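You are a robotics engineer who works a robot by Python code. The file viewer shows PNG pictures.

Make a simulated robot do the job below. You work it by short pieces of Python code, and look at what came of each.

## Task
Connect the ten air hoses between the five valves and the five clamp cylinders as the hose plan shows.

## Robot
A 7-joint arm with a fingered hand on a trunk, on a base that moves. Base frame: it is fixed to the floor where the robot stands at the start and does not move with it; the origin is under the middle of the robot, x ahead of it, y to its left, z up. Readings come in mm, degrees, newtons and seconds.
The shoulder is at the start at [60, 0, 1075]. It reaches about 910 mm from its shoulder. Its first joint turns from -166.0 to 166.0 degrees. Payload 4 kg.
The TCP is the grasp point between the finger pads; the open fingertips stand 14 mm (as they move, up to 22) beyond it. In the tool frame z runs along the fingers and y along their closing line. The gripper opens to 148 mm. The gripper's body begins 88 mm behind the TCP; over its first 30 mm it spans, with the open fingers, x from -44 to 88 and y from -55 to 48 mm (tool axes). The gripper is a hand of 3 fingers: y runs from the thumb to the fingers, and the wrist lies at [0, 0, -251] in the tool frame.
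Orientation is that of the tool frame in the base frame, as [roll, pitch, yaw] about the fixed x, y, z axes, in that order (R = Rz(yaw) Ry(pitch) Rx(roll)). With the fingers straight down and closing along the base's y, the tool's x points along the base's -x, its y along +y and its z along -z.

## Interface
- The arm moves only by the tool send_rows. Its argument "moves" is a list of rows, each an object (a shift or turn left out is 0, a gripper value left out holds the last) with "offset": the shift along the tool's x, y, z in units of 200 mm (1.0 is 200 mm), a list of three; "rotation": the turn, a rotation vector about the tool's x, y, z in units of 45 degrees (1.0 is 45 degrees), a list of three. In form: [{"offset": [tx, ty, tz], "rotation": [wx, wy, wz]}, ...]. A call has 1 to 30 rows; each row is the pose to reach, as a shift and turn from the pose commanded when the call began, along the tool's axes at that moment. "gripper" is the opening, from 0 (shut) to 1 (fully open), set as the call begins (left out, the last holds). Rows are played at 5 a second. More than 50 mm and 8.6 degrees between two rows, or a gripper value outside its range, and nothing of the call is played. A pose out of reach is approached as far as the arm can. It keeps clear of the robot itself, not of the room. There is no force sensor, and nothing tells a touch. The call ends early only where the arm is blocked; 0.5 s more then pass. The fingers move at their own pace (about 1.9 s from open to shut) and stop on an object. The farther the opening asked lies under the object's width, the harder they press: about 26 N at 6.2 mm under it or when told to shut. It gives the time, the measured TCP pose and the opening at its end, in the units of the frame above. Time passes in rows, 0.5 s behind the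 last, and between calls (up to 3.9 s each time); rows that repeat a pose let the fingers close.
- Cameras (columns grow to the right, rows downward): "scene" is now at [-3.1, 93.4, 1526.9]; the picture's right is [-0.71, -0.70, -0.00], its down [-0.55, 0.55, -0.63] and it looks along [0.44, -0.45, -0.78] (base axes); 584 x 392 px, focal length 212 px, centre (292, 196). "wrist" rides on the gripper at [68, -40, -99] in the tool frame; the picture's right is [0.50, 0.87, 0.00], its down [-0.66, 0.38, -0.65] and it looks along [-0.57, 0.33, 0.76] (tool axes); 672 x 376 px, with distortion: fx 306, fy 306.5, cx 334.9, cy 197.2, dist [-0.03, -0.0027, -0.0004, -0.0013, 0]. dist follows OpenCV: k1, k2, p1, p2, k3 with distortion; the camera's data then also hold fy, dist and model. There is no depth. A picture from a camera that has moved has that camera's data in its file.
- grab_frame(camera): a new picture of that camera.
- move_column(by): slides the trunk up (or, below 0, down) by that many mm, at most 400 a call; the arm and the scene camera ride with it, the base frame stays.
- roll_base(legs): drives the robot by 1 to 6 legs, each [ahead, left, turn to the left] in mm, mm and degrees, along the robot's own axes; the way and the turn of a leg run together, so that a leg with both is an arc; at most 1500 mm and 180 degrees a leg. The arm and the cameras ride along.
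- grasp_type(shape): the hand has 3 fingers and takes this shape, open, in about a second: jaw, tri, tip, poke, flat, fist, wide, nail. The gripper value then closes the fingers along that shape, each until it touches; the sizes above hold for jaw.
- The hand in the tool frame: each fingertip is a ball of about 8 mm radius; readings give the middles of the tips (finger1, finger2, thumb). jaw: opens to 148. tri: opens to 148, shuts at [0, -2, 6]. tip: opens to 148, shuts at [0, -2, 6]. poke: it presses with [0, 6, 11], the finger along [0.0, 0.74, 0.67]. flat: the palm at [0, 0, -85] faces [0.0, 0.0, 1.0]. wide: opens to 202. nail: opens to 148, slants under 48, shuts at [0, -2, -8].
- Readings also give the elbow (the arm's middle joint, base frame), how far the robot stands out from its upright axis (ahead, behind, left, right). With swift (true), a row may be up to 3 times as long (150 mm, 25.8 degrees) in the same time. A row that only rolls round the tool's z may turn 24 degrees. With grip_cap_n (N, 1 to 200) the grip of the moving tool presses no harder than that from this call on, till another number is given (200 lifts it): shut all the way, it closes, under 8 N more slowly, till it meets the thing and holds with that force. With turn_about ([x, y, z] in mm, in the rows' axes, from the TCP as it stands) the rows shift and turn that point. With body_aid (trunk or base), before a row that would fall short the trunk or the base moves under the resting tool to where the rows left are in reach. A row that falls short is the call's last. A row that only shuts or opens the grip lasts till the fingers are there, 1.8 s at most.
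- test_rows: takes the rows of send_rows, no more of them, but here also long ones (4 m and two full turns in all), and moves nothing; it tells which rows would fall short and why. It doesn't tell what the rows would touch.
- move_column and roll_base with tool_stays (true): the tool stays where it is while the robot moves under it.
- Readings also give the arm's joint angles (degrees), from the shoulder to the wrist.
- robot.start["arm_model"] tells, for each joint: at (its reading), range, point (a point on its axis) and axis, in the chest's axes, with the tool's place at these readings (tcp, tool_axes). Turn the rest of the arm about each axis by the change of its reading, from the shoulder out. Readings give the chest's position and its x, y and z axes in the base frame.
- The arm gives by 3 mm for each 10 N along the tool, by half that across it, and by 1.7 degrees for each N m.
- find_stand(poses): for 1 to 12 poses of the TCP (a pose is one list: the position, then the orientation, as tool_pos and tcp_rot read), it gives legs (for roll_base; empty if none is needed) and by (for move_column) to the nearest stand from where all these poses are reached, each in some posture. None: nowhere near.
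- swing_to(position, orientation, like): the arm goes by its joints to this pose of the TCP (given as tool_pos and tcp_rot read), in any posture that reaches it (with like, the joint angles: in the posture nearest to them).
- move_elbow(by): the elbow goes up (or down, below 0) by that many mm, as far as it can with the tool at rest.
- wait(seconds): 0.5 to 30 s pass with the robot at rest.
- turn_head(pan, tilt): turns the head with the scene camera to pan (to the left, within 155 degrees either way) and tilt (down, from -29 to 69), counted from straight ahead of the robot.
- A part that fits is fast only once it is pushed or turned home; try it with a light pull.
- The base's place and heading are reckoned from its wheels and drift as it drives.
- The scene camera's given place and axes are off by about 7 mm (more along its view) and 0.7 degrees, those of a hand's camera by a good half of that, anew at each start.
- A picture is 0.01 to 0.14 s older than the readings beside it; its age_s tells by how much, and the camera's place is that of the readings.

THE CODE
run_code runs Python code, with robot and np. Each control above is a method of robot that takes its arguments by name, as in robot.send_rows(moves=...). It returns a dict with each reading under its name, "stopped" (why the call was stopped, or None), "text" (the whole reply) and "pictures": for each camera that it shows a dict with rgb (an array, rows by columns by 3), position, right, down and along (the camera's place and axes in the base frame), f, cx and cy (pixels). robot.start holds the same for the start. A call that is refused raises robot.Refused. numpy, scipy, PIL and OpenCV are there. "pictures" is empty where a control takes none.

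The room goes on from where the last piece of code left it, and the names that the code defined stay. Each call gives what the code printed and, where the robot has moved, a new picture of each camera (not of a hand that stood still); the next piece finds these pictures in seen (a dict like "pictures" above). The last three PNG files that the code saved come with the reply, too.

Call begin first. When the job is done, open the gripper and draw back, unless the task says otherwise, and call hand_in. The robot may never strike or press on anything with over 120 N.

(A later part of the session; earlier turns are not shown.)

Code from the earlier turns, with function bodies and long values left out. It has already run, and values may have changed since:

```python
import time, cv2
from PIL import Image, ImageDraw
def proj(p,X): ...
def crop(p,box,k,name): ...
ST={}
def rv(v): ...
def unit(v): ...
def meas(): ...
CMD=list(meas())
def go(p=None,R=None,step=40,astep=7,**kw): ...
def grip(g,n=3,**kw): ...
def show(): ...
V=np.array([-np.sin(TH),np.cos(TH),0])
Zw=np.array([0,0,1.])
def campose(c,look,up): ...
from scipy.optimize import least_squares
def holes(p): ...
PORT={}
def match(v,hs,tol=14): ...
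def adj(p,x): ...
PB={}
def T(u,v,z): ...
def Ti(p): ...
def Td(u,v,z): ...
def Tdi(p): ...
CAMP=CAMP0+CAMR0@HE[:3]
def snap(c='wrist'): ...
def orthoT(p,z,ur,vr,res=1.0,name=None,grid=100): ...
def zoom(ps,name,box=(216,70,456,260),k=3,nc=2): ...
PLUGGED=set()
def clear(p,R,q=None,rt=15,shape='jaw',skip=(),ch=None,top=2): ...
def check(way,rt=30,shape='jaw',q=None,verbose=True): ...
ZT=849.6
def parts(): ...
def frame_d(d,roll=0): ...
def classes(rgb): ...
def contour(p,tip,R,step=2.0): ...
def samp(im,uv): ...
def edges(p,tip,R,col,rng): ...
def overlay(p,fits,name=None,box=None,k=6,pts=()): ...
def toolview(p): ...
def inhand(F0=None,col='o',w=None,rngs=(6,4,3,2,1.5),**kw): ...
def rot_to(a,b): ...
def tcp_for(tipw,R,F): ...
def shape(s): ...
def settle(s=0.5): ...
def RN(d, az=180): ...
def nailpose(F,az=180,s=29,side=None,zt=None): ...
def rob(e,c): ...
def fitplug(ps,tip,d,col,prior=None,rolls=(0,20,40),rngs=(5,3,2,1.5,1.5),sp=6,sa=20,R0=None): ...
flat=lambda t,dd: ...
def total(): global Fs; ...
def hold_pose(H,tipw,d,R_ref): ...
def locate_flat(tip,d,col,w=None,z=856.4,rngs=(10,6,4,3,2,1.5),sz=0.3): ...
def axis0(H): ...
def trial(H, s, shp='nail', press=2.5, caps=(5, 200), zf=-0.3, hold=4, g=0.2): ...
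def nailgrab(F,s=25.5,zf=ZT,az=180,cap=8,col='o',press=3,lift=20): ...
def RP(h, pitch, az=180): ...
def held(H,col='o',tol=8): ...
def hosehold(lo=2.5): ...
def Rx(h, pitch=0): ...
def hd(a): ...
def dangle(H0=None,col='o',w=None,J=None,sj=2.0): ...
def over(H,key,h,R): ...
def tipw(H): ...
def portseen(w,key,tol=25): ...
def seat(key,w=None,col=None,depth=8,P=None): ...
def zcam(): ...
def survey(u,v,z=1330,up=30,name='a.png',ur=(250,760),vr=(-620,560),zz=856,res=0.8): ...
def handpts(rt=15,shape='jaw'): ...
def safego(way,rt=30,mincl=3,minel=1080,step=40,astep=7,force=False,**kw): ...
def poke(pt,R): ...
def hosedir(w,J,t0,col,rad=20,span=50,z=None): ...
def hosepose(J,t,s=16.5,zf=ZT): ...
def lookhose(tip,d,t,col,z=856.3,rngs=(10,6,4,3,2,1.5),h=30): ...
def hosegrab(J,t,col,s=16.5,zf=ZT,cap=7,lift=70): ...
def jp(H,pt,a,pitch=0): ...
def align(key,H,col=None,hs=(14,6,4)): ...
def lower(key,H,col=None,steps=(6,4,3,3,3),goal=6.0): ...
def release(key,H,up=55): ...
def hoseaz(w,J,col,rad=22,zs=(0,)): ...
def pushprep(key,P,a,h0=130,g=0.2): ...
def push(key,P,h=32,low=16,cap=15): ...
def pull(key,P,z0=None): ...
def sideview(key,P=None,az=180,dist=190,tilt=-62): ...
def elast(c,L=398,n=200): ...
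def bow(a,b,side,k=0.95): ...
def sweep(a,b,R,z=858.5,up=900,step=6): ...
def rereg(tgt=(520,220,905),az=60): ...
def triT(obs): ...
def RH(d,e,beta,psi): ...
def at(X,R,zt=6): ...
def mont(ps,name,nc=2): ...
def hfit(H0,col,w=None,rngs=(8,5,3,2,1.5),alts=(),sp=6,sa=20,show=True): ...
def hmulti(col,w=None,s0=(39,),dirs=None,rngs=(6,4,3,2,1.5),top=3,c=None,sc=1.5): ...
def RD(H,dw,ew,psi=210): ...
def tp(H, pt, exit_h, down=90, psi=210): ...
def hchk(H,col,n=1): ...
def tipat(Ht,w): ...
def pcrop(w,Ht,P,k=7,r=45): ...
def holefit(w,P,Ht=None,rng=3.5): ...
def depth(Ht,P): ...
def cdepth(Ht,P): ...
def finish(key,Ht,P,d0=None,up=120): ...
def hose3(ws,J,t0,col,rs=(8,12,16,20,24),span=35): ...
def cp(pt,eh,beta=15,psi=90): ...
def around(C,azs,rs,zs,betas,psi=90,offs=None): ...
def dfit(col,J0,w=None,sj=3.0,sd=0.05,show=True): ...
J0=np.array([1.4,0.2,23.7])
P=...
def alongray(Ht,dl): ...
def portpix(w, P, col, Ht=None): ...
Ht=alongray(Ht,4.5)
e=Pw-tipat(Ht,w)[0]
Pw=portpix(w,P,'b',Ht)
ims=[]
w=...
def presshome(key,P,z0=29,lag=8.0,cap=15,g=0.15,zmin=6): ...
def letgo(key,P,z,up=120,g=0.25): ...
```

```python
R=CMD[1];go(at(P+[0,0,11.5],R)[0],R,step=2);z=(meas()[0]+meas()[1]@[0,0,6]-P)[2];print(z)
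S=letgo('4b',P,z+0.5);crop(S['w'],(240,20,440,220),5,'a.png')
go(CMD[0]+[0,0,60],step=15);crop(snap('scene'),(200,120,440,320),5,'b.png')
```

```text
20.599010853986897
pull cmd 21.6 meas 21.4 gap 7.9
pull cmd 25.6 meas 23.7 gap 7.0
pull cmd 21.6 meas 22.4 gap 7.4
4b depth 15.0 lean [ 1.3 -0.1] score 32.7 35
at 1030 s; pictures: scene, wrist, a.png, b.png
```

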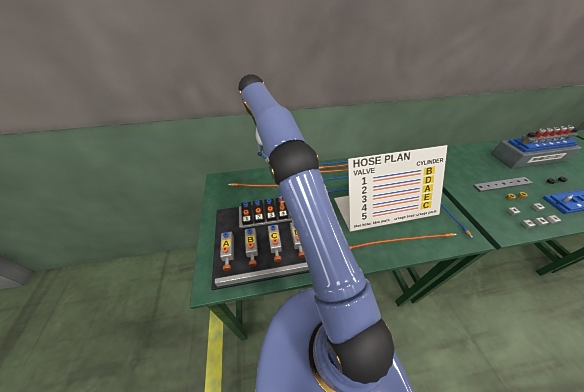

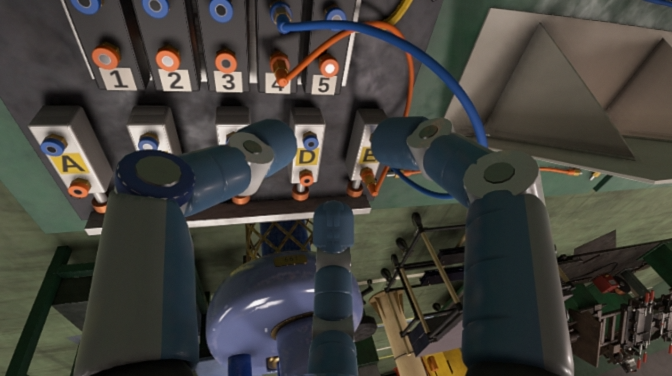

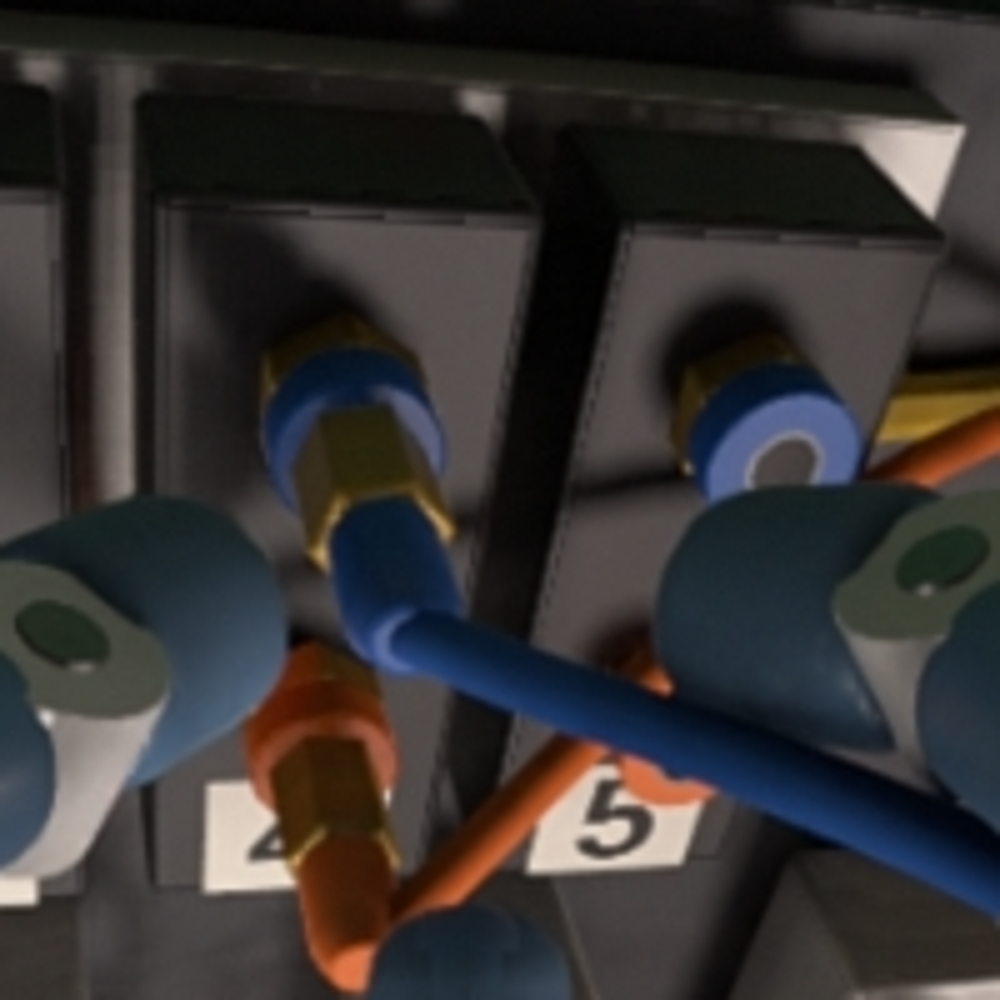

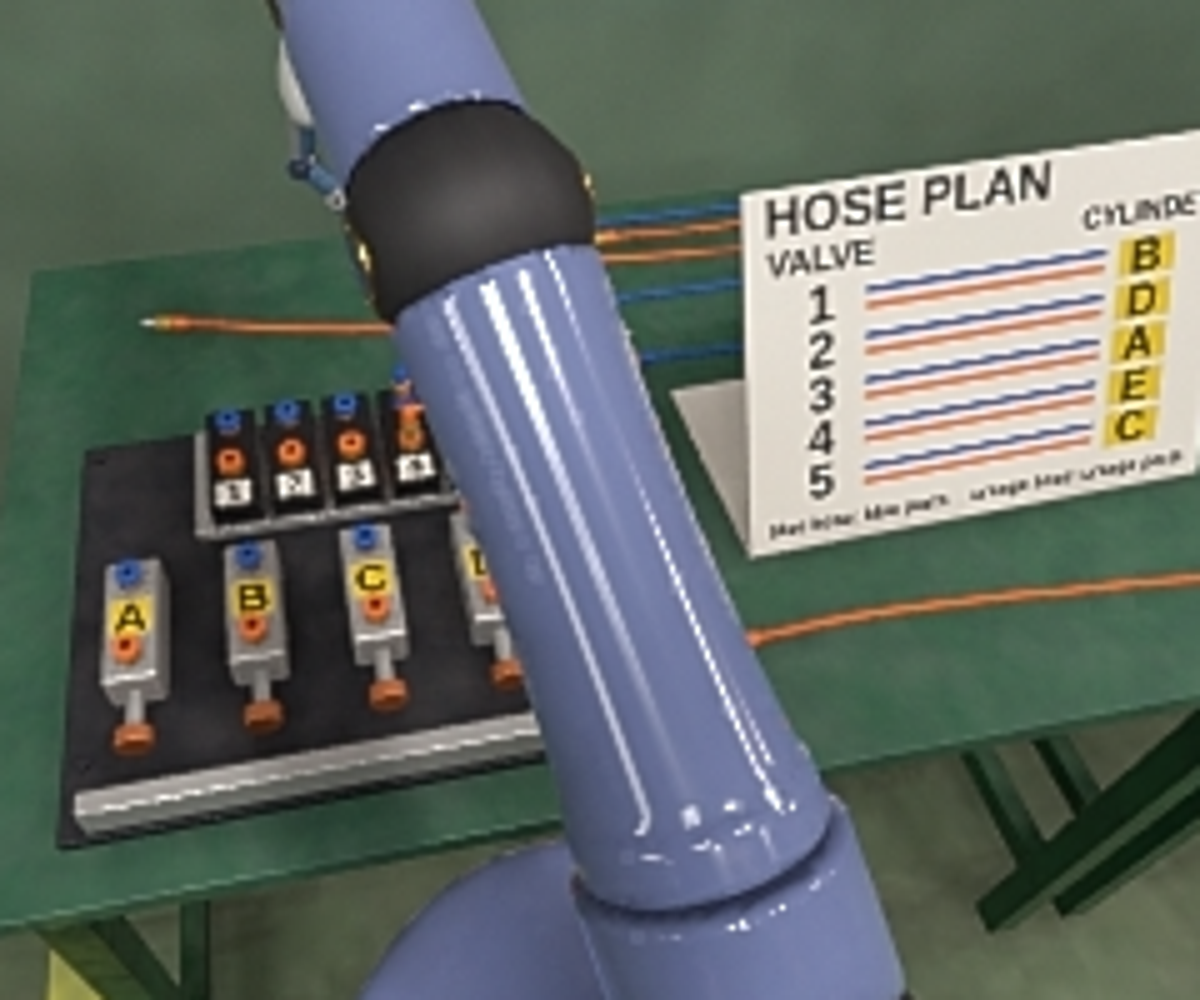

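```python
safego([(T(480,200,1200),Rx(hd(60)))],30)
v=rereg()
R=Rx(V)
safego([(T(380,150,1180),Rx(hd(80))),(T(340,-40,1150),R),(T(368,-60,960),R)],82);shape('nail');grip(0.16,n=2)
F,J,t=lookhose(T(368,2,856.3),V,V,'o');Image.fromarray(F['img']).save('b.png');crop(v,(0,0,672,376),2,'a.png')
c,R=hosepose(J,t);check([(c,R)],20,'nail');print(clear(c,R,None,20,'nail',skip=('table',),top=3))
```

```text
err 0.0 margins [149.  71. 138.  45. 155.  21.  55.] qend [-2. 13.  9. 87. -2. 80. 41.] clear (158.7, '4b', 24) at 0 / 17 minelbow 1353
err 0.0 margins [162.  97. 139.  47. 140.  38. 119.] qend [  1.  19.   8. 100.  24.  48.  53.] clear (122.6, '4o', 12) at 7 / 8 minelbow 1455
register n 15 delta [0.04, 0.42, 0.66, 0.32] rms 0.17
register n 15 delta [0.0, 0.01, 0.0, 0.17] rms 0.11
err 0.0 margins [143.  78. 135.  23. 142.  41. 122.] qend [ 21.  21. -11. 124.   7.  36. -37.] clear (38.0, 'Eo', 0) at 27 / 28 minelbow 1452
err 0.0 margins [138.  85. 139.  22. 156.  82. 134.] qend [ 26.  33.  -6. 124.   8.  23. -38.] clear (29.8, 'table', 0) at 3 / 4 minelbow 1413
plug [367.6  -1.3 857.2] [-5.3 99.8  2.4] score 136.0 159
hose dir change 3.5 width 20
J [370.1 -47.2 856. ] t [-6.1 99.8  0. ]
err 0.0 margins [137.  80. 142.  23. 156.  94. 131.] qend [ 27.  38.  -4. 123.   8.  20. -41.] clear (-0.2, 'table', 0) at 1 / 2 minelbow 1393
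[(22.7, 'board', 5), (29.8, 'apron', 0), (37.4, 'signbase', 17)]
at 1047 s; pictures: scene, wrist, b.png, a.png
```

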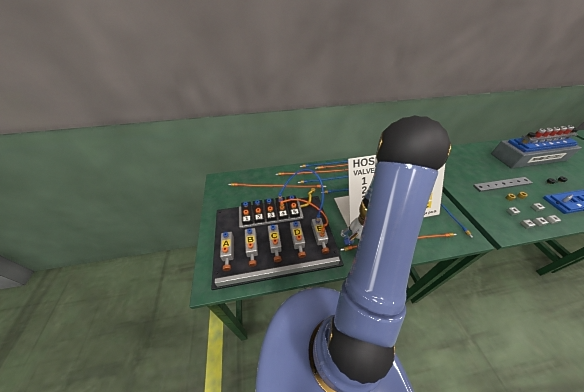

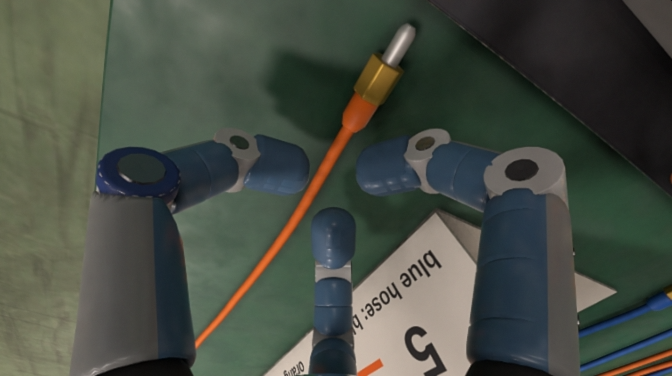

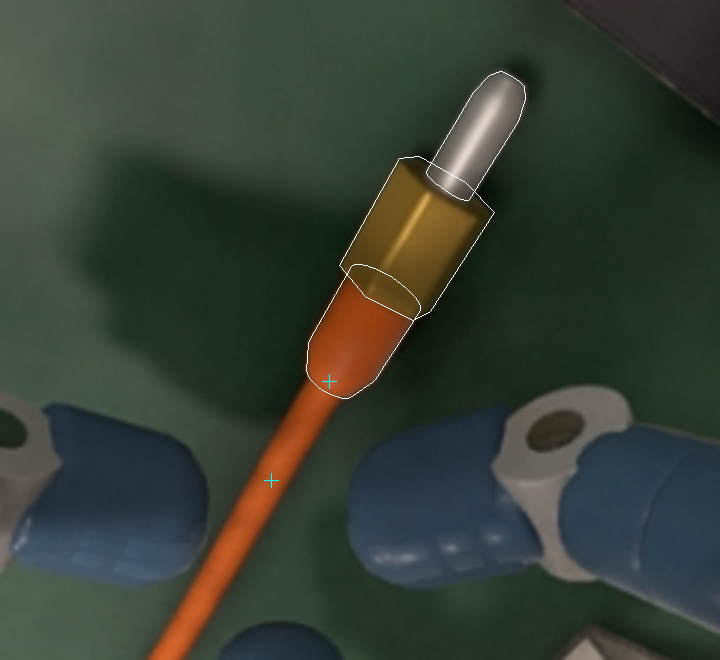

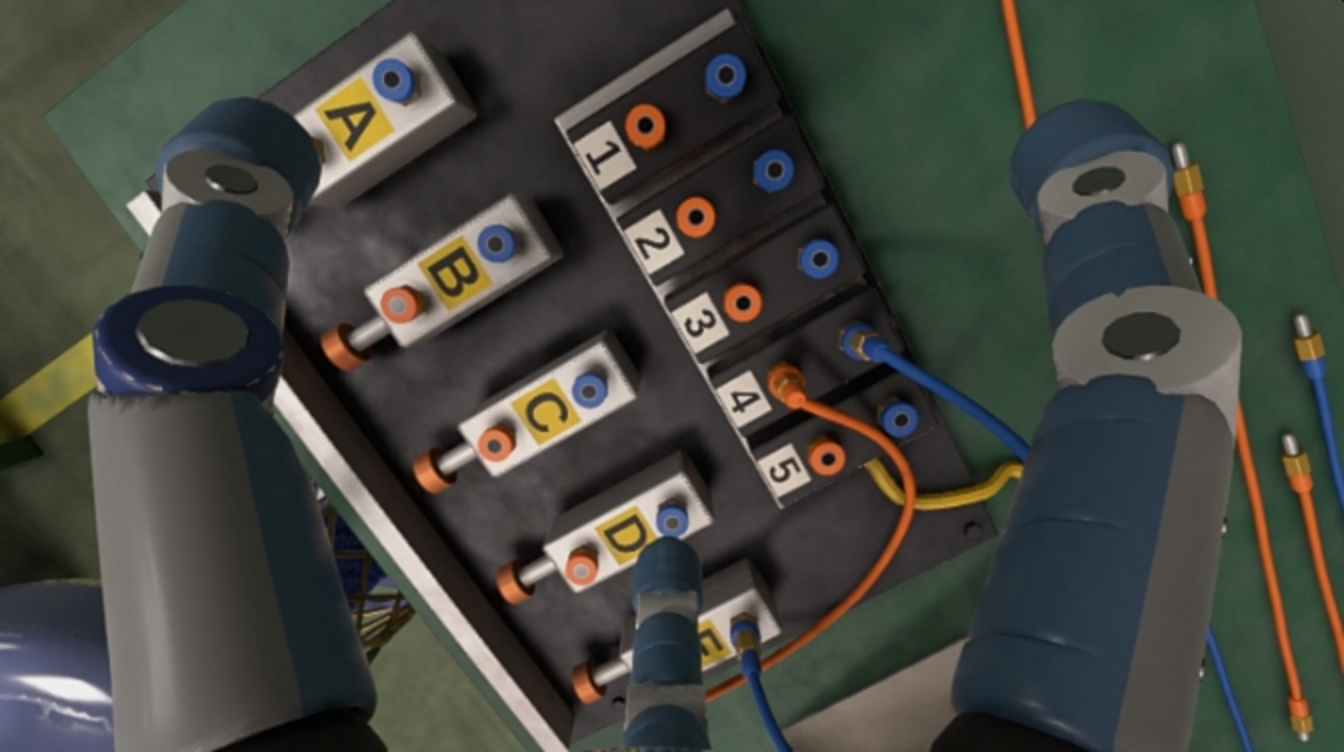

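```python
def hosegrab2(J,t,col,s=16.5,zf=ZT,cap=6,lift=65):
    c,R=hosepose(J,t,s,zf)
    go(c+[0,0,16],R,step=20,gripper=0.16);go(c+[0,0,-2],R,step=7);w0=snap()
    grip(0.0,n=7,grip_cap_n=cap);w1=snap();print('closed',ST['finger_gap'],ST['fingertips'])
    go(c+[0,0,25],R,step=7);go(c+[0,0,lift],R,step=10);settle(1);hosehold(0.5)
    H=dangle(dict(tip=np.array([s+48,-10,-5.]),d=unit([99,-13,2])),col,J=np.array([s+2,-4,-5.]));zoom([w0,w1,H['w']],'a.png',(260,10,440,240),3,3);return H
H=hosegrab2(J,t,'o')
```

```text
closed 5.4 [[10.7, 6.3, -8.2], [-9.1, 6.6, -8.0], [0.0, -10.6, -7.7]]
gap 4.2 [[9.6, 5.8, -6.8], [-7.0, 6.6, -8.0], [-0.3, -10.6, -6.7]]
dangle tip [ 63.7 -12.3  -3.3] J [18.3 -4.7 -4.9] d [ 98.5 -16.6   3.5] world [-22.4  97.4  -3.4] off vertical 88 score 149.8 191 gap 4.2
at 1054 s; pictures: scene, wrist, a.png
```

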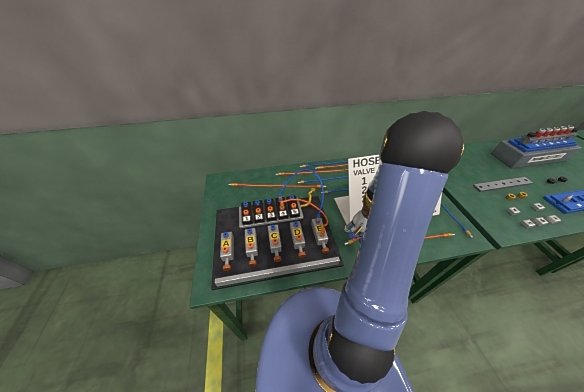

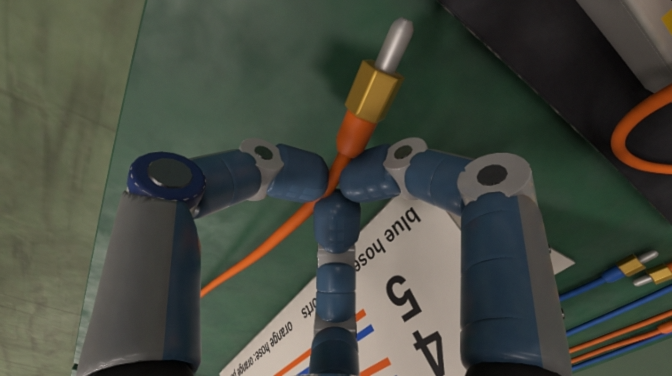

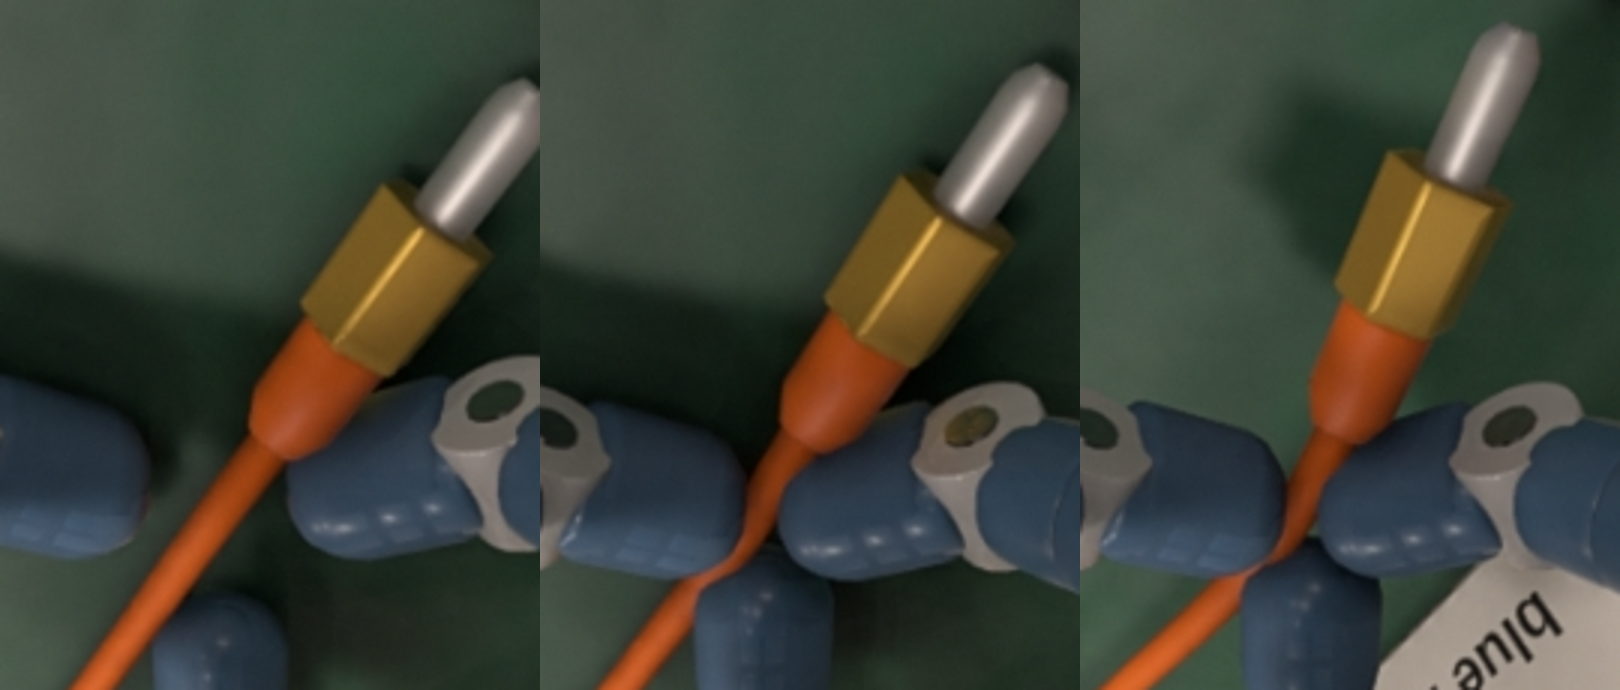

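```python
def hexpose(H,pt,head,pitch=0):
    a=head+np.degrees(np.arctan2(H['d'][1],H['d'][0]));R=Rx(hd(a),pitch)
    return (T(*pt)-R@(H['tip']-22*H['d']),R)
def toRail(H,col,head=93,u=319.7,v=36.0):
    safego([hexpose(H,(u,v-15,935),head),hexpose(H,(u,v,912),head)],12,step=10,astep=4,mincl=0);settle(1)
    H=dangle(H,col,sj=3);w=H['w'];t_,d_=tipw(H);hx=Ti(t_-22*d_);print('hex',hx)
    if H['score']<70: raise RuntimeError('bad fit')
    im0=np.array(orthoT(w,893,(290,360),(-10,80),0.2,None,10))
    go(CMD[0]+Td(u-hx[0],v-hx[1],0),step=3);go(CMD[0]-[0,0,hx[2]-897.5],step=2);settle(0.5);w1=snap()
    grip(0.16,n=4);settle(1);w2=snap()
    d0=unit(hd(head-5)+0.35*Zw);F=fitplug([w2],T(u,v-1,901.5)+22*d0,d0,col,rngs=(10,6,4,3,2,1.5),sp=4,sa=15)
    print('on rail',Ti(F['tip']),Tdi(F['d']*100),F['score'],F['n'],'hex',Ti(F['tip']-22*F['d']));F['w']=w2
    mont([im0,overlay(w1,[F],k=4),overlay(w2,[F],k=4)],'a.png',3);return F
F=toRail(H,'o')
```

```text
err 0.0 margins [140.  93. 138.   9. 156.  87. 136.] qend [ 19.  22.  -8. 138.   8.  21. -28.] clear (24.2, 'rail', 2) at 4 / 5 minelbow 1440
dangle tip [ 63.1 -12.5  -2.5] J [17.8 -4.7 -4.2] d [ 98.5 -17.    3.7] world [-6.  99.8 -3.7] off vertical 88 score 122.3 145 gap 4.2
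hex [318.5  33.6 912.2]
on rail [320.   52.9 911.6] [-2.2 92.2 38.6] 97.9 134 hex [320.5  32.6 903.1]
at 1063 s; pictures: scene, wrist, a.png
```

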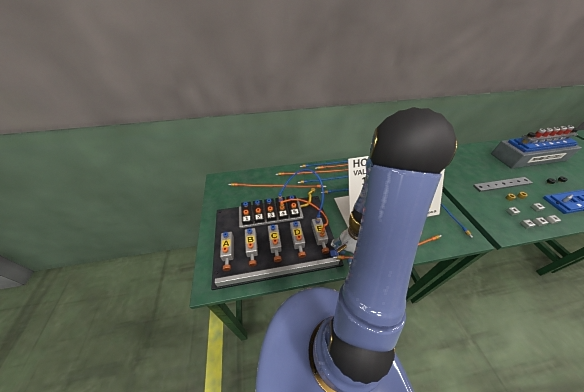

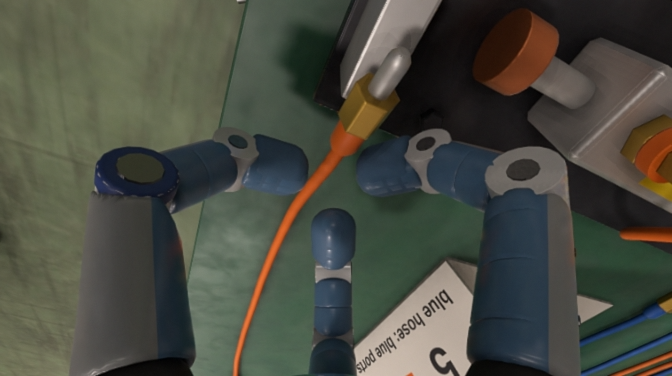

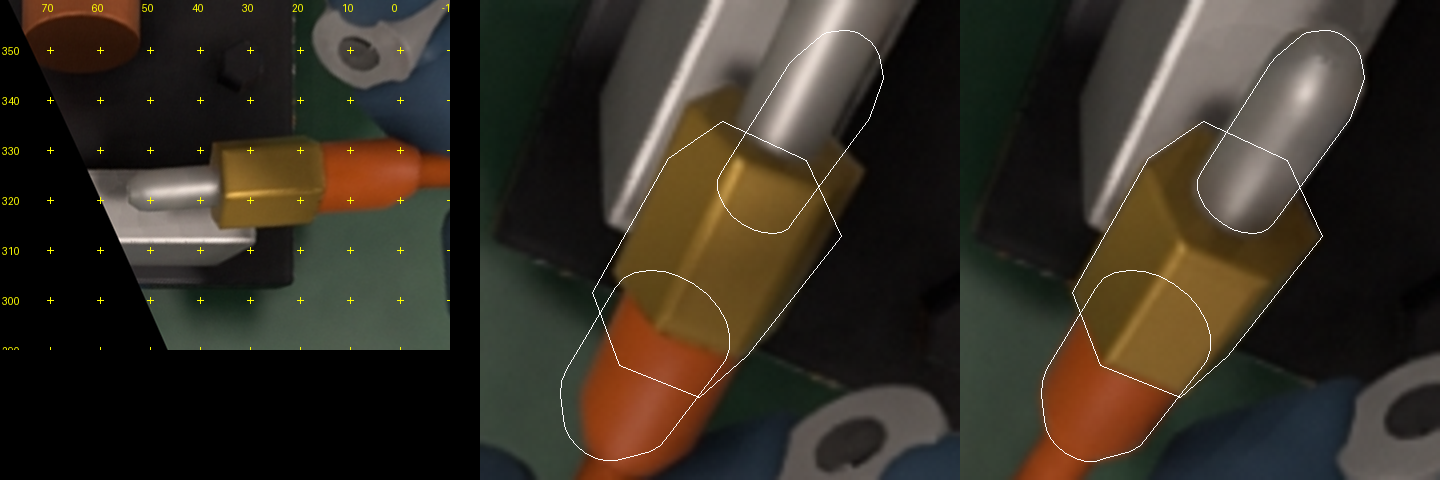

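```python
def fromRail(F,col,psi=200,beta=35,s=38.5,cap=10):
    go(CMD[0]+[0,0,25],step=6);go(CMD[0]+[0,0,70],step=20);w3=snap()
    shape('jaw');grip(0.2,n=3)
    G=F['tip']-s*F['d'];R=RH(F['d'],-Zw,beta,psi)
    safego([at(G+[0,0,90]-15*R[:,2],R),at(G+[0,0,22]-12*R[:,2],R)],24,step=25);settle();w4=snap()
    F1=fitplug([w3,w4],F['tip'],F['d'],col,rngs=(8,5,3,2,1.5));print('refit',Ti(F1['tip']),Tdi(F1['d']*100),F1['score'],F1['n'],F1['sd'][:3])
    if F1['score']<60 or np.linalg.norm(F1['tip']-F['tip'])>6: mont([overlay(w3,[F1],k=4),overlay(w4,[F1],k=4)],'a.png');raise RuntimeError('refit')
    F=F1;G=F['tip']-s*F['d']+[0,0,1];R=RH(F['d'],-Zw,beta,psi)
    safego([at(G+[0,0,8]-8*R[:,2],R),at(G,R)],22,step=4,astep=3,mincl=0.5);settle();w5=snap()
    print(grip(0,n=6,grip_cap_n=cap));w6=snap()
    go(CMD[0]+[0,0,12],step=4);go(CMD[0]+[0,0,40],step=8);settle(1);print(ST['finger_gap'],ST['fingertips'])
    a=np.radians(psi+180);H=hmulti(col,dirs=[(k*np.cos(a),k*np.sin(a)) for k in (0.15,0.3,0.45,0.6)],s0=(37,41),top=1)[0]
    mont([np.array(Image.fromarray(w_['rgb']).crop((270,70,410,230)).resize((420,480),Image.BICUBIC)) for w_ in (w5,w6)]+[H['img']],'a.png',3);return H
H=fromRail(F,'o')
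```

```text
err 0.0 margins [110.  54. 137.  13. 129.  16.  74.] qend [ 54.  64.   0.  96.  34.  95. -98.] clear (23.7, 'rail', 12) at 19 / 20 minelbow 1266
refit [319.5  53.6 911.8] [-3.  92.  39.1] 127.2 172 [0.  0.1 0.1]
err 0.0 margins [111.  51. 147.  52. 130.  21.  72.] qend [  53.   67.    0.   95.   34.   92. -100.] clear (8.1, 'rail', 12) at 1 / 2 minelbow 1248
(8.8, [[11.5, 6.2, 5.3], [-9.4, 7.0, 6.2], [0.0, -9.9, 5.0]])
7.6 [[11.5, 6.2, 5.3], [-9.4, 7.0, 6.2], [0.0, -9.8, 6.0]]
tip [15.9  1.7 44.8] J [-3.5  1.5  3.1] d [42.1  0.6 90.7] score 43.9 56 world tip [313.5  56.7 958.6] [-16.6  96.5  20.3] c [1.3 2.  5.8]
at 1081 s; pictures: scene, wrist, a.png
```

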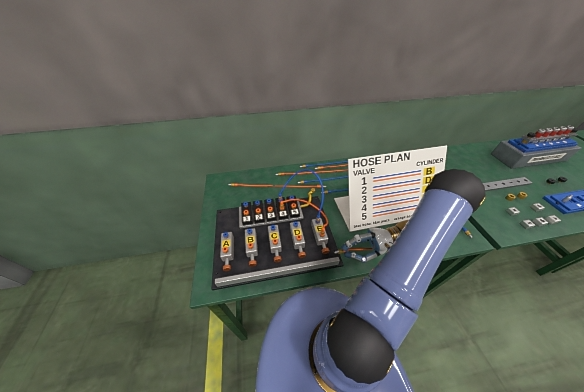

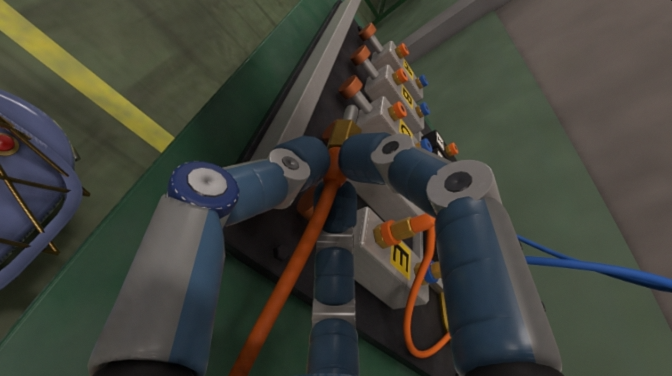

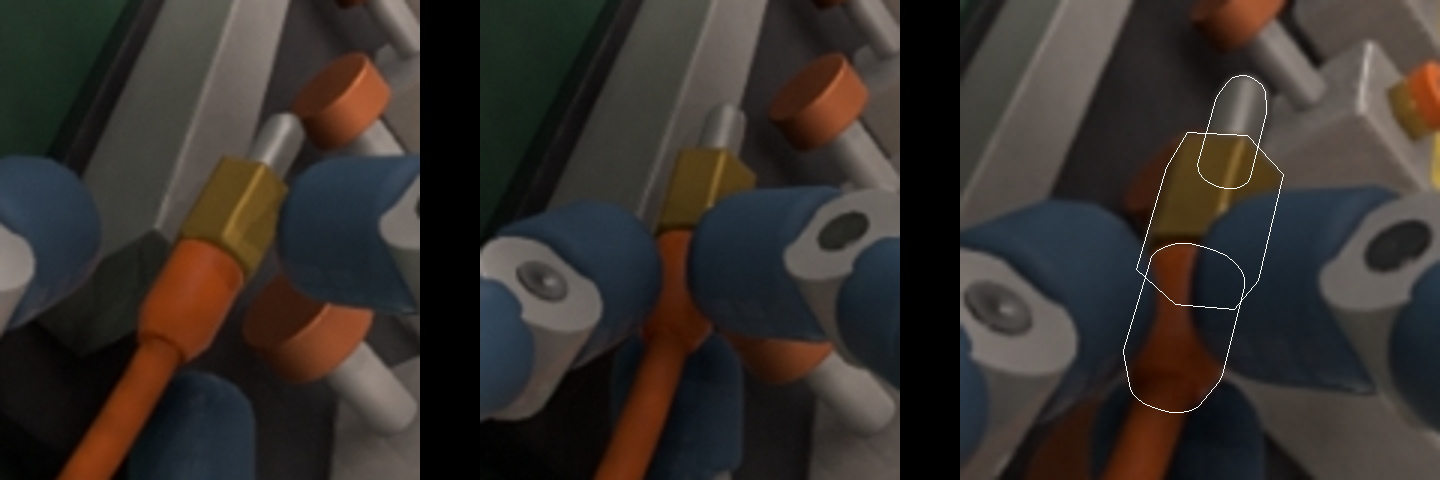

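```python
def hfit2(H0,col,w=None,s0=39.5,ss=2.0,show=True):
    w=snap() if w is None else w;tv=toolview(w);f=np.array(w['tips'],float);c=f.mean(0);best=None
    def pr(t,d):
        r=np.linalg.norm(np.cross(f-t,d),axis=1);return np.r_[(r-r.mean())/0.5,((t-c)@d-s0)/ss]
    for dd in ([0,0,0],[0.1,0,0],[-0.1,0,0],[0,0.1,0],[0,-0.1,0]):
        d=unit(H0['d']+dd);F=fitplug([tv],H0['tip']-39*H0['d']+39*d,d,col,rngs=(6,4,3,2,1.5),rolls=(0,30),sp=6,sa=20,prior=pr)
        if F and (best is None or F['score']>best['score']): best=F
    F=best;F['img']=overlay(tv,[F],k=4);F['w']=w;F['J']=F['tip']-46*F['d']
    if show: print('hold tip',F['tip'],'d',F['d']*100,'s %.1f'%((F['tip']-c)@F['d']),'rho',np.linalg.norm(np.cross(f-F['tip'],F['d']),axis=1),'score',F['score'],F['n'],'world',Tdi(tipw(F)[1]*100),'gap',ST['finger_gap'])
    if ST['finger_gap']<3: raise RuntimeError('lost')
    return F
H=hfit2(H,'o');ims=[H['img']];PSI=200
for pt,dn in (((328,85,958),30),((330,120,958),60),((340,170,960),90)):
    safego([tp(H,pt,-90,dn,PSI)],14,step=12,astep=4);settle(0.5);H=hfit2(H,'o');ims.append(H['img'])
mont([cv2.resize(i,None,fx=0.9,fy=0.9) for i in ims],'a.png',4);crop(snap('scene'),(240,160,480,320),5,'b.png');show()
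```

```text
hold tip [16.6  1.2 42.7] d [40.7  1.  91.4] s 40.2 rho [11.9 10.8 10.6] score 44.6 57 world [-15.7  96.9  19. ] gap 7.6
err 0.0 margins [112.  63. 143.  15. 124.  24.  74.] qend [ 41.  21.  -4. 132.  40.  57. -93.] clear (44.4, 'rail', 12) at 0 / 9 minelbow 1314
hold tip [17.4  1.2 42.8] d [44.1  1.1 89.7] s 40.7 rho [11.  10.1 10.5] score 56.2 71 world [ -1.5  88.4 -46.8] gap 7.9
err 0.2 margins [125.  82. 140.   1. 124.  62.  82.] qend [ 20.  -2.   7. 146.  15.  29. -45.] clear (71.2, 'Eo', 12) at 1 / 7 minelbow 1460
hold tip [18.1  1.1 42.5] d [45.6  1.5 89. ] s 40.8 rho [10.9 10.3 10.3] score 58.1 74 world [ -0.   51.7 -85.6] gap 7.9
err 4.4 margins [146.  81. 112.   1. 121.  65. 128.] qend [  2.   9.  35. 139. -43.  50.  44.] clear (83.0, 'Eo', 12) at 0 / 7 minelbow 1477
Traceback (most recent call last):
  File "code149", line 14, in <module>
    safego([tp(H,pt,-90,dn,PSI)],14,step=12,astep=4);settle(0.5);H=hfit2(H,'o');ims.append(H['img'])
    ~~~~~~^^^^^^^^^^^^^^^^^^^^^^^^^^^^^^^^^^^^^^^^^^
  File "code80", line 12, in safego
    if not force and (e[0]>2 or e[2]<mincl or e[3]<minel): raise RuntimeError('unsafe path')
                                                           ^^^^^^^^^^^^^^^^^^^^^^^^^^^^^^^^^
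RuntimeError: unsafe path
at 1087 s; pictures: scene, wrist
```

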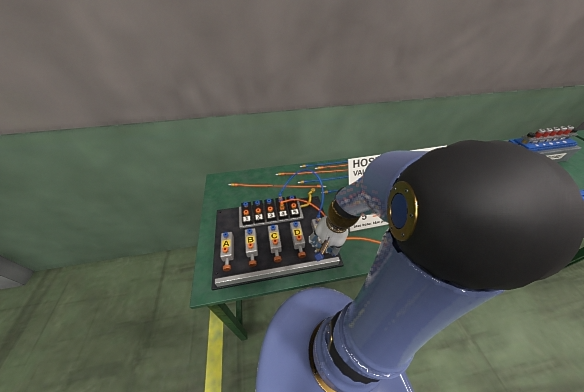

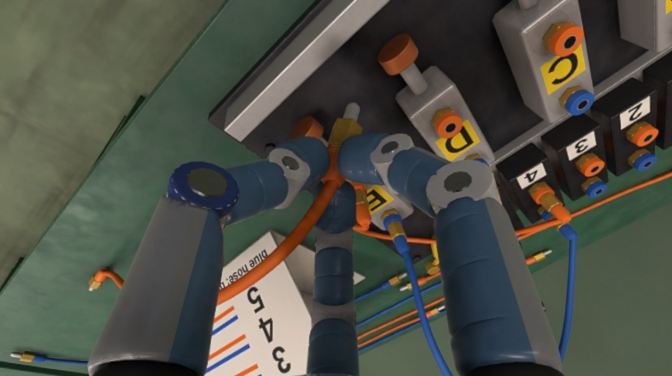

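```python
key='Co';X=PB[key];eh=-102
for eh_ in (-90,-105,-120):
    p,R=tp(H,(X[0],X[1],X[2]-14),eh_,90,PSI);print(eh_,clear(p,R,None,12,'jaw',skip=(key,),top=3))
safego([tp(H,(365,140,968),-92,68,PSI),tp(H,(395,190,968),-96,85,PSI),tp(H,(X[0],X[1],965),eh,90,PSI),tp(H,(X[0],X[1],X[2]+25),eh,90,PSI)],14,step=12,astep=4);settle(1)
H=hfit2(H,'o');P=portseen(H['w'],key,12);print(Tdi(P-tipw(H)[0]))
Image.fromarray(H['img']).save('a.png');show()
```

```text
-90 [(28.5, 'cylC', 0), (40.6, 'padC', 0), (41.3, 'Bo', 7)]
-105 [(28.5, 'cylC', 0), (41.8, 'padC', 0), (43.7, 'Bo', 7)]
-120 [(28.5, 'cylC', 0), (41.9, 'padC', 24), (43.2, 'Cb', 1)]
err 0.0 margins [146.  83. 121.   4. 123.  50. 119.] qend [-13.  29.  25. 113. -41.  62.  53.] clear (52.2, 'Co', 0) at 10 / 11 minelbow 1427
hold tip [19.   1.3 41.6] d [47.7  2.1 87.8] s 40.7 rho [11.5 10.5 10.2] score 42.3 56 world [   0.3    2.3 -100. ] gap 8.0
ports seen {'2b': [-0.5, -2.9], '2o': [-0.2, -2.8], '3o': [-0.3, -3.0], '5o': [-0.2, -3.8], 'Bb': [-0.0, -2.4], 'Cb': [-0.2, -2.9], 'Co': [-0.3, -2.9], 'Do': [-0.6, -3.7]}
[  1.9  -2.6 -26.3]
pos [480.8, 98.2, 986.6] rot [-179.2, 27.2, 81.0] q [-14.9, 28.2, 22.4, 113.5, -40.0, 61.2, 52.2] elb [287.8, 108.0, 1428.9] gap 8.0 chest [38.9, 129.1, 1148.3] t 1092.5
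at 1092 s; pictures: scene, wrist, a.png
```

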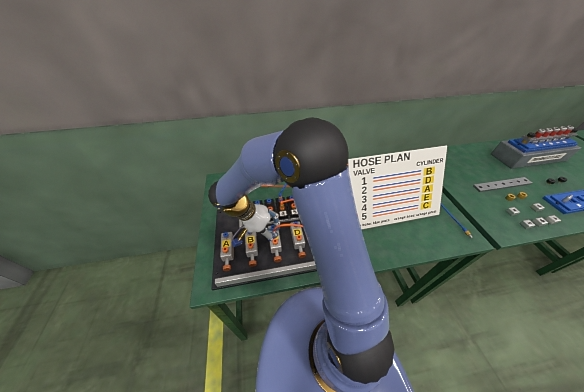

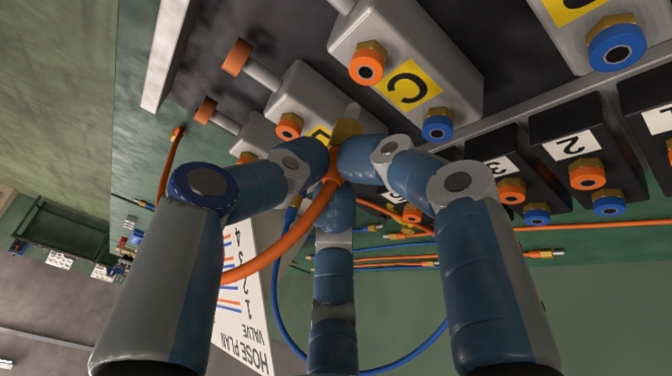

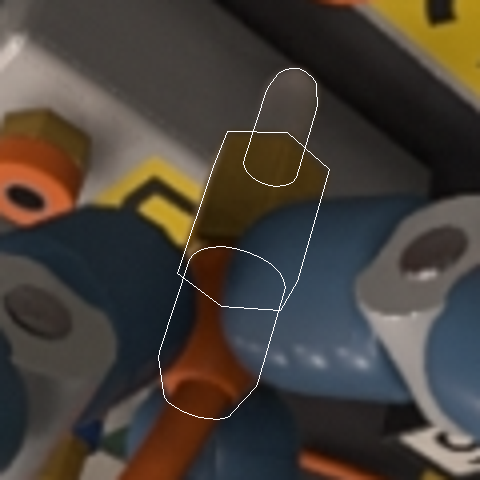

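```python
def portsolve(w,key,tol=12,extra=None):
    o=match(w,holes(w),tol);o={k:x for k,x in o.items() if k not in PLUGGED}
    if extra is not None: o[key]=extra
    if not o: return None
    K=list(o);X=np.array([PORT[k] for k in K]);uv=np.array([o[k][:2] for k in K]);C=PORT[key]
    wt=np.array([3.0 if k==key else 1.0 for k in K])[:,None]
    def f(x): return np.r_[(wt*(proj(w,(X-C)@rv(x[3:]).T+C+x[:3])-uv)/0.3).ravel(),x[:2]/4,x[2]/1.2,x[3:]/0.35]
    s=least_squares(f,np.zeros(6),loss='soft_l1');print('solve n',len(K),key in K,'d',Tdi(s.x[:3]),'rot',s.x[3:].round(1),'rms %.1f'%np.sqrt(np.mean(s.fun[:-6]**2)))
    return C+s.x[:3]
print(grip(0,n=3,grip_cap_n=16));settle(1)
H=hfit2(H,'o');w=H['w'];P=portsolve(w,key);Ht=dict(tip=H['tip'].copy(),d=H['d'].copy());print(Tdi(P-tipat(Ht,w)[0]))
R=tp(H,(0,0,0),eh,90,PSI)[1];ims=[];tips=[H['tip']]
pt=tipat(Ht,w)[0];cm=CMD[0]+CMD[1]@Ht['tip']
go(cm+(P-pt)+[0,0,12]-R@Ht['tip'],R,step=4);settle()
for h in (5,):
    H=hfit2(H,'o');w=H['w'];tips.append(H['tip']);Ht=dict(tip=np.mean(tips,0),d=H['d']);P=portsolve(w,key);e=P-tipat(Ht,w)[0];print('P-tip',Tdi(e));ims.append(pcrop(w,Ht,P,5))
    go(CMD[0]+e+[0,0,h],step=3);settle()
H=hfit2(H,'o');w=H['w'];P=portsolve(w,key);Pw=portpix(w,P,'o',Ht);print('P-tip',Tdi(P-tipat(Ht,w)[0]));ims.append(pcrop(w,Ht,P,5))
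mont(ims,'a.png')
```

```text
(7.6, [[10.5, 5.2, 3.9], [-9.4, 7.0, 6.2], [0.0, -9.8, 6.0]])
hold tip [17.6  0.7 42.4] d [43.8  0.7 89.9] s 40.9 rho [11.5 10.7 10.3] score 33.6 47 world [  -0.3   -2.4 -100. ] gap 7.6
solve n 8 True d [-0.7 -2.2  0.9] rot [-0.1  0.3 -0.2] rms 0.3
[  1.8  -0.2 -25.4]
hold tip [17.7  0.5 42.3] d [43.7  0.2 89.9] s 40.8 rho [11.4 10.8 10.2] score 43.4 54 world [  -0.2    0.3 -100. ] gap 7.6
solve n 5 True d [-0.6 -1.7  0.1] rot [-0.   0.1 -0.1] rms 0.2
P-tip [ -0.2   0.  -12. ]
hold tip [17.6  0.6 42.3] d [43.4  0.4 90.1] s 40.7 rho [11.3 10.9 10.2] score 38.9 48 world [  -0.1   -0.  -100. ] gap 7.6
solve n 2 False d [-0.4 -1.5 -0.7] rot [0.1 0.1 0. ] rms 0.1
hole [0.3 0.3 0. ] contrast 85 n 25
P-tip [-0.8  0.2 -5.2]
at 1097 s; pictures: scene, wrist, a.png
```

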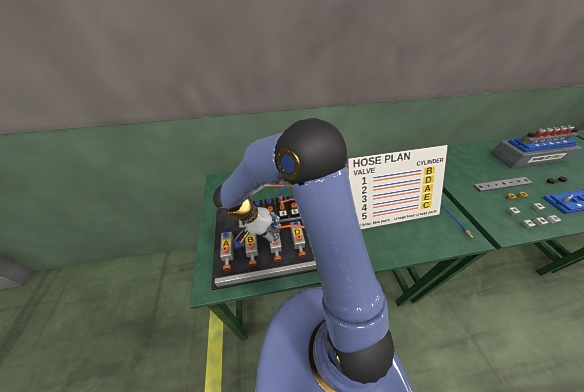

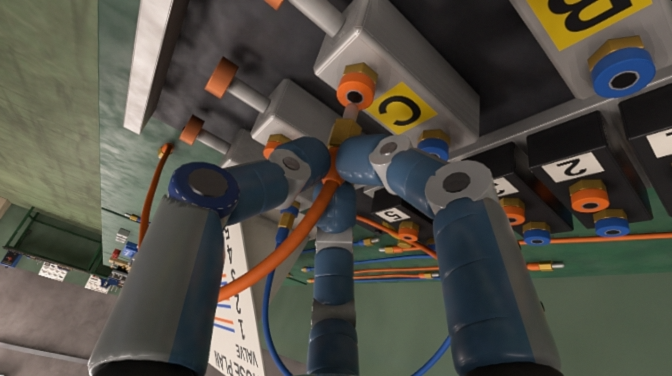

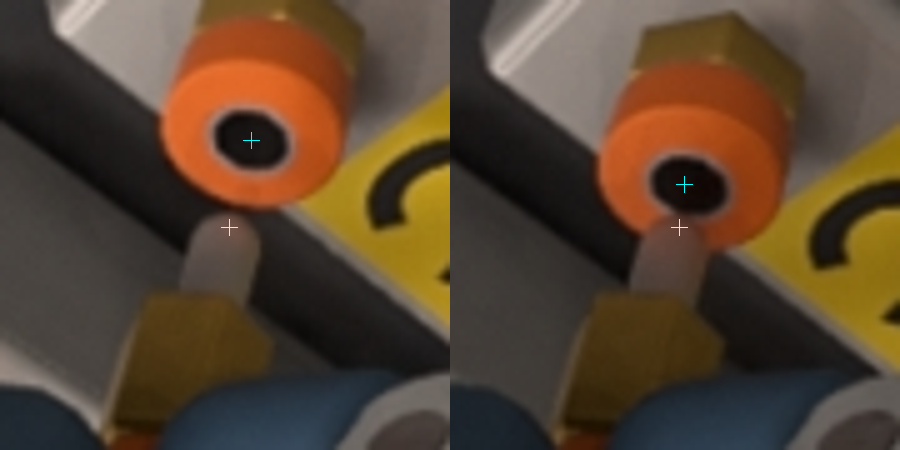

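```python
def descend(Ht,P,steps,k=4,r=45):
    ims=[]
    for dz in steps:
        go(CMD[0]-[0,0,dz],step=1.5);w=snap();print('cmd %.1f meas %.1f'%(cdepth(Ht,P),depth(Ht,P)),'lag',Tdi(meas()[0]-CMD[0]),'gap',ST['finger_gap']);ims.append(pcrop(w,Ht,P,k,r))
    mont(ims,'a.png',min(5,len(ims)))
e=Pw-tipat(Ht,w)[0];go(CMD[0]+[0.6*e[0],0.6*e[1],0],step=2);P=Pw
descend(Ht,P,(3,2,2,2,2))
```

```text
cmd -2.6 meas -2.7 lag [-0.2 -1.7  0.1] gap 7.6
cmd -0.6 meas -1.0 lag [ 1.  -1.   0.4] gap 7.6
cmd 1.4 meas -0.4 lag [-0.1 -0.3  1.8] gap 7.6
cmd 3.4 meas 2.6 lag [-0.4 -0.9  0.8] gap 8.1
cmd 5.4 meas 3.7 lag [-0.6 -0.3  1.7] gap 8.1
at 1101 s; pictures: scene, wrist, a.png
```

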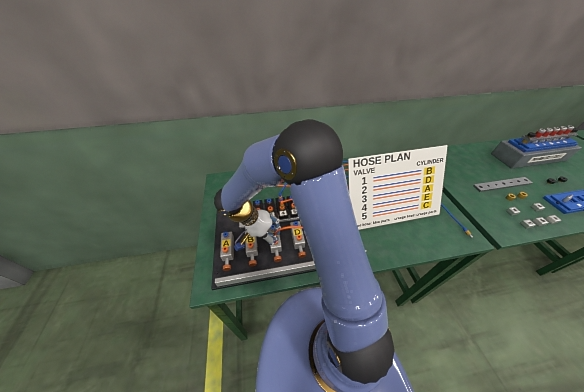

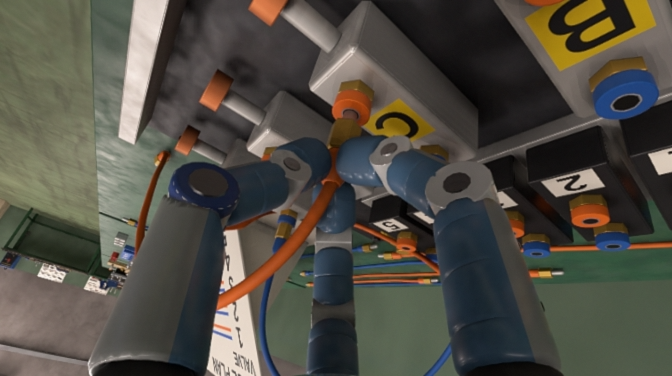

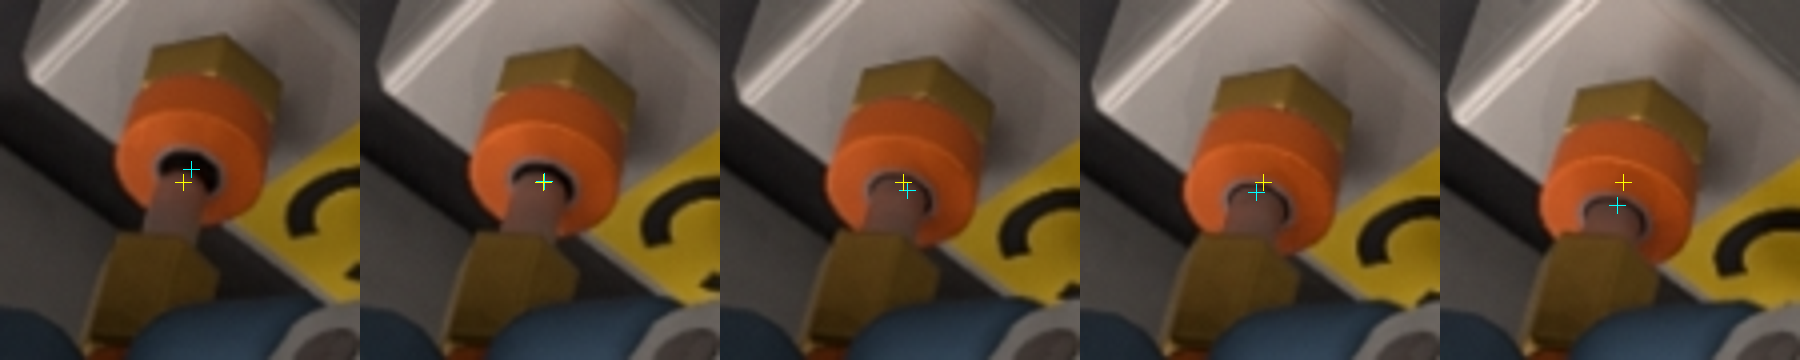

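```python
descend(Ht,P,(4,4,3,3,3))
```

```text
cmd 9.4 meas 5.9 lag [-0.1 -0.5  3.5] gap 8.1
cmd 13.4 meas 7.9 lag [-0.6  0.1  5.5] gap 8.0
cmd 16.4 meas 12.4 lag [-0.1 -0.4  4. ] gap 8.1
cmd 19.4 meas 12.4 lag [-0.7  1.2  7. ] gap 8.3
cmd 22.4 meas 12.9 lag [-0.8  1.5  9.5] gap 8.8
at 1105 s; pictures: scene, wrist, a.png
```

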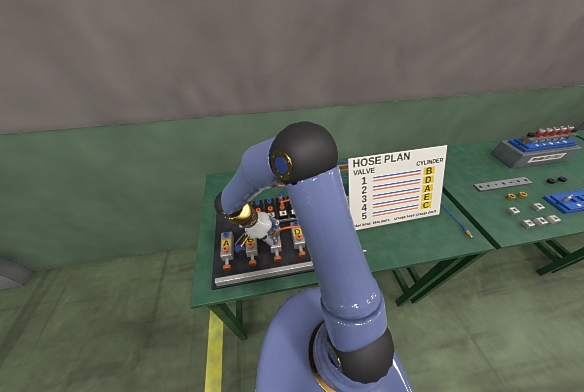

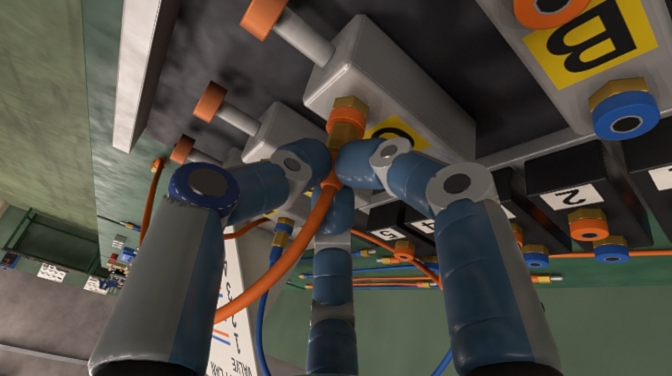

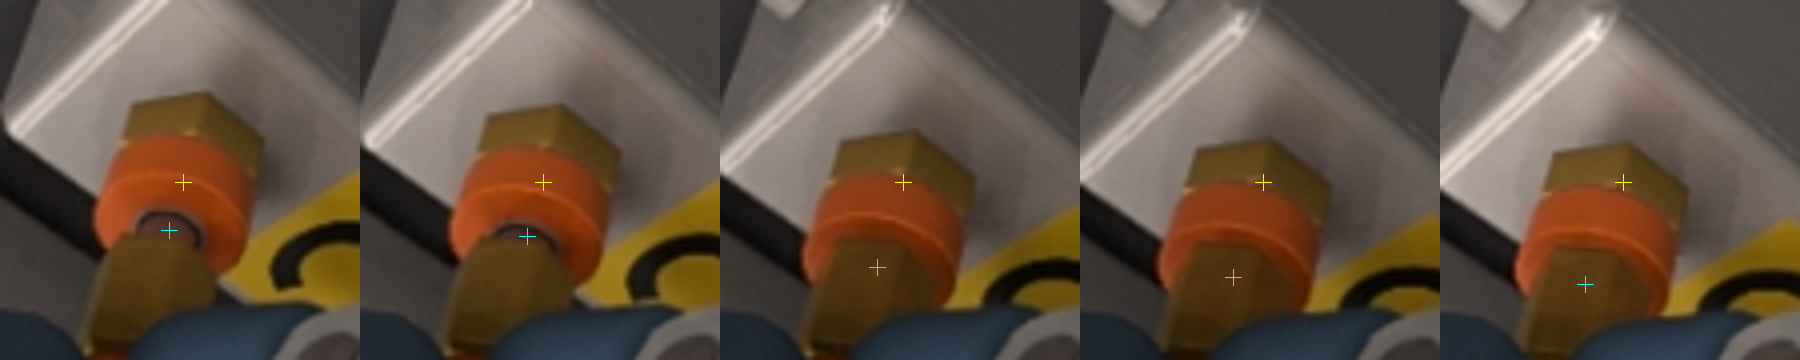

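```python
S=finish('Co',Ht,P,up=150);crop(S['w'],(260,20,460,220),4,'b.png');PLUGGED.add('Co')
safego([(T(400,200,1200),Rx(hd(75)))],30);grip(1.0,n=3)
p,R=campose(T(330,-90,1260),-Zw,hd(50));safego([(p,R)],82);settle();wa=snap()
orthoT(wa,856,(250,520),(-250,300),0.5,'a.png',50)
```

```text
pull cmd 12.2 meas 12.1 gap 8.3
pull cmd 8.2 meas 10.6 gap 8.0
pull cmd 12.2 meas 10.8 gap 8.1
Co depth 14.3 lean [0.5 1.4] score 56.2 72
err 0.0 margins [156.  83. 122.  40. 137.  37. 134.] qend [  6.  -1.  17. 103.   0.  78.  26.] clear (139.8, 'Co', 0) at 0 / 8 minelbow 1466
err 0.0 margins [123.  77. 123.  29. 122.  35. 149.] qend [ 41.  11. -24. 114.  42.  80. -12.] clear (162.0, 'sign', 0) at 11 / 14 minelbow 1471
at 1121 s; pictures: scene, wrist, b.png, a.png
```

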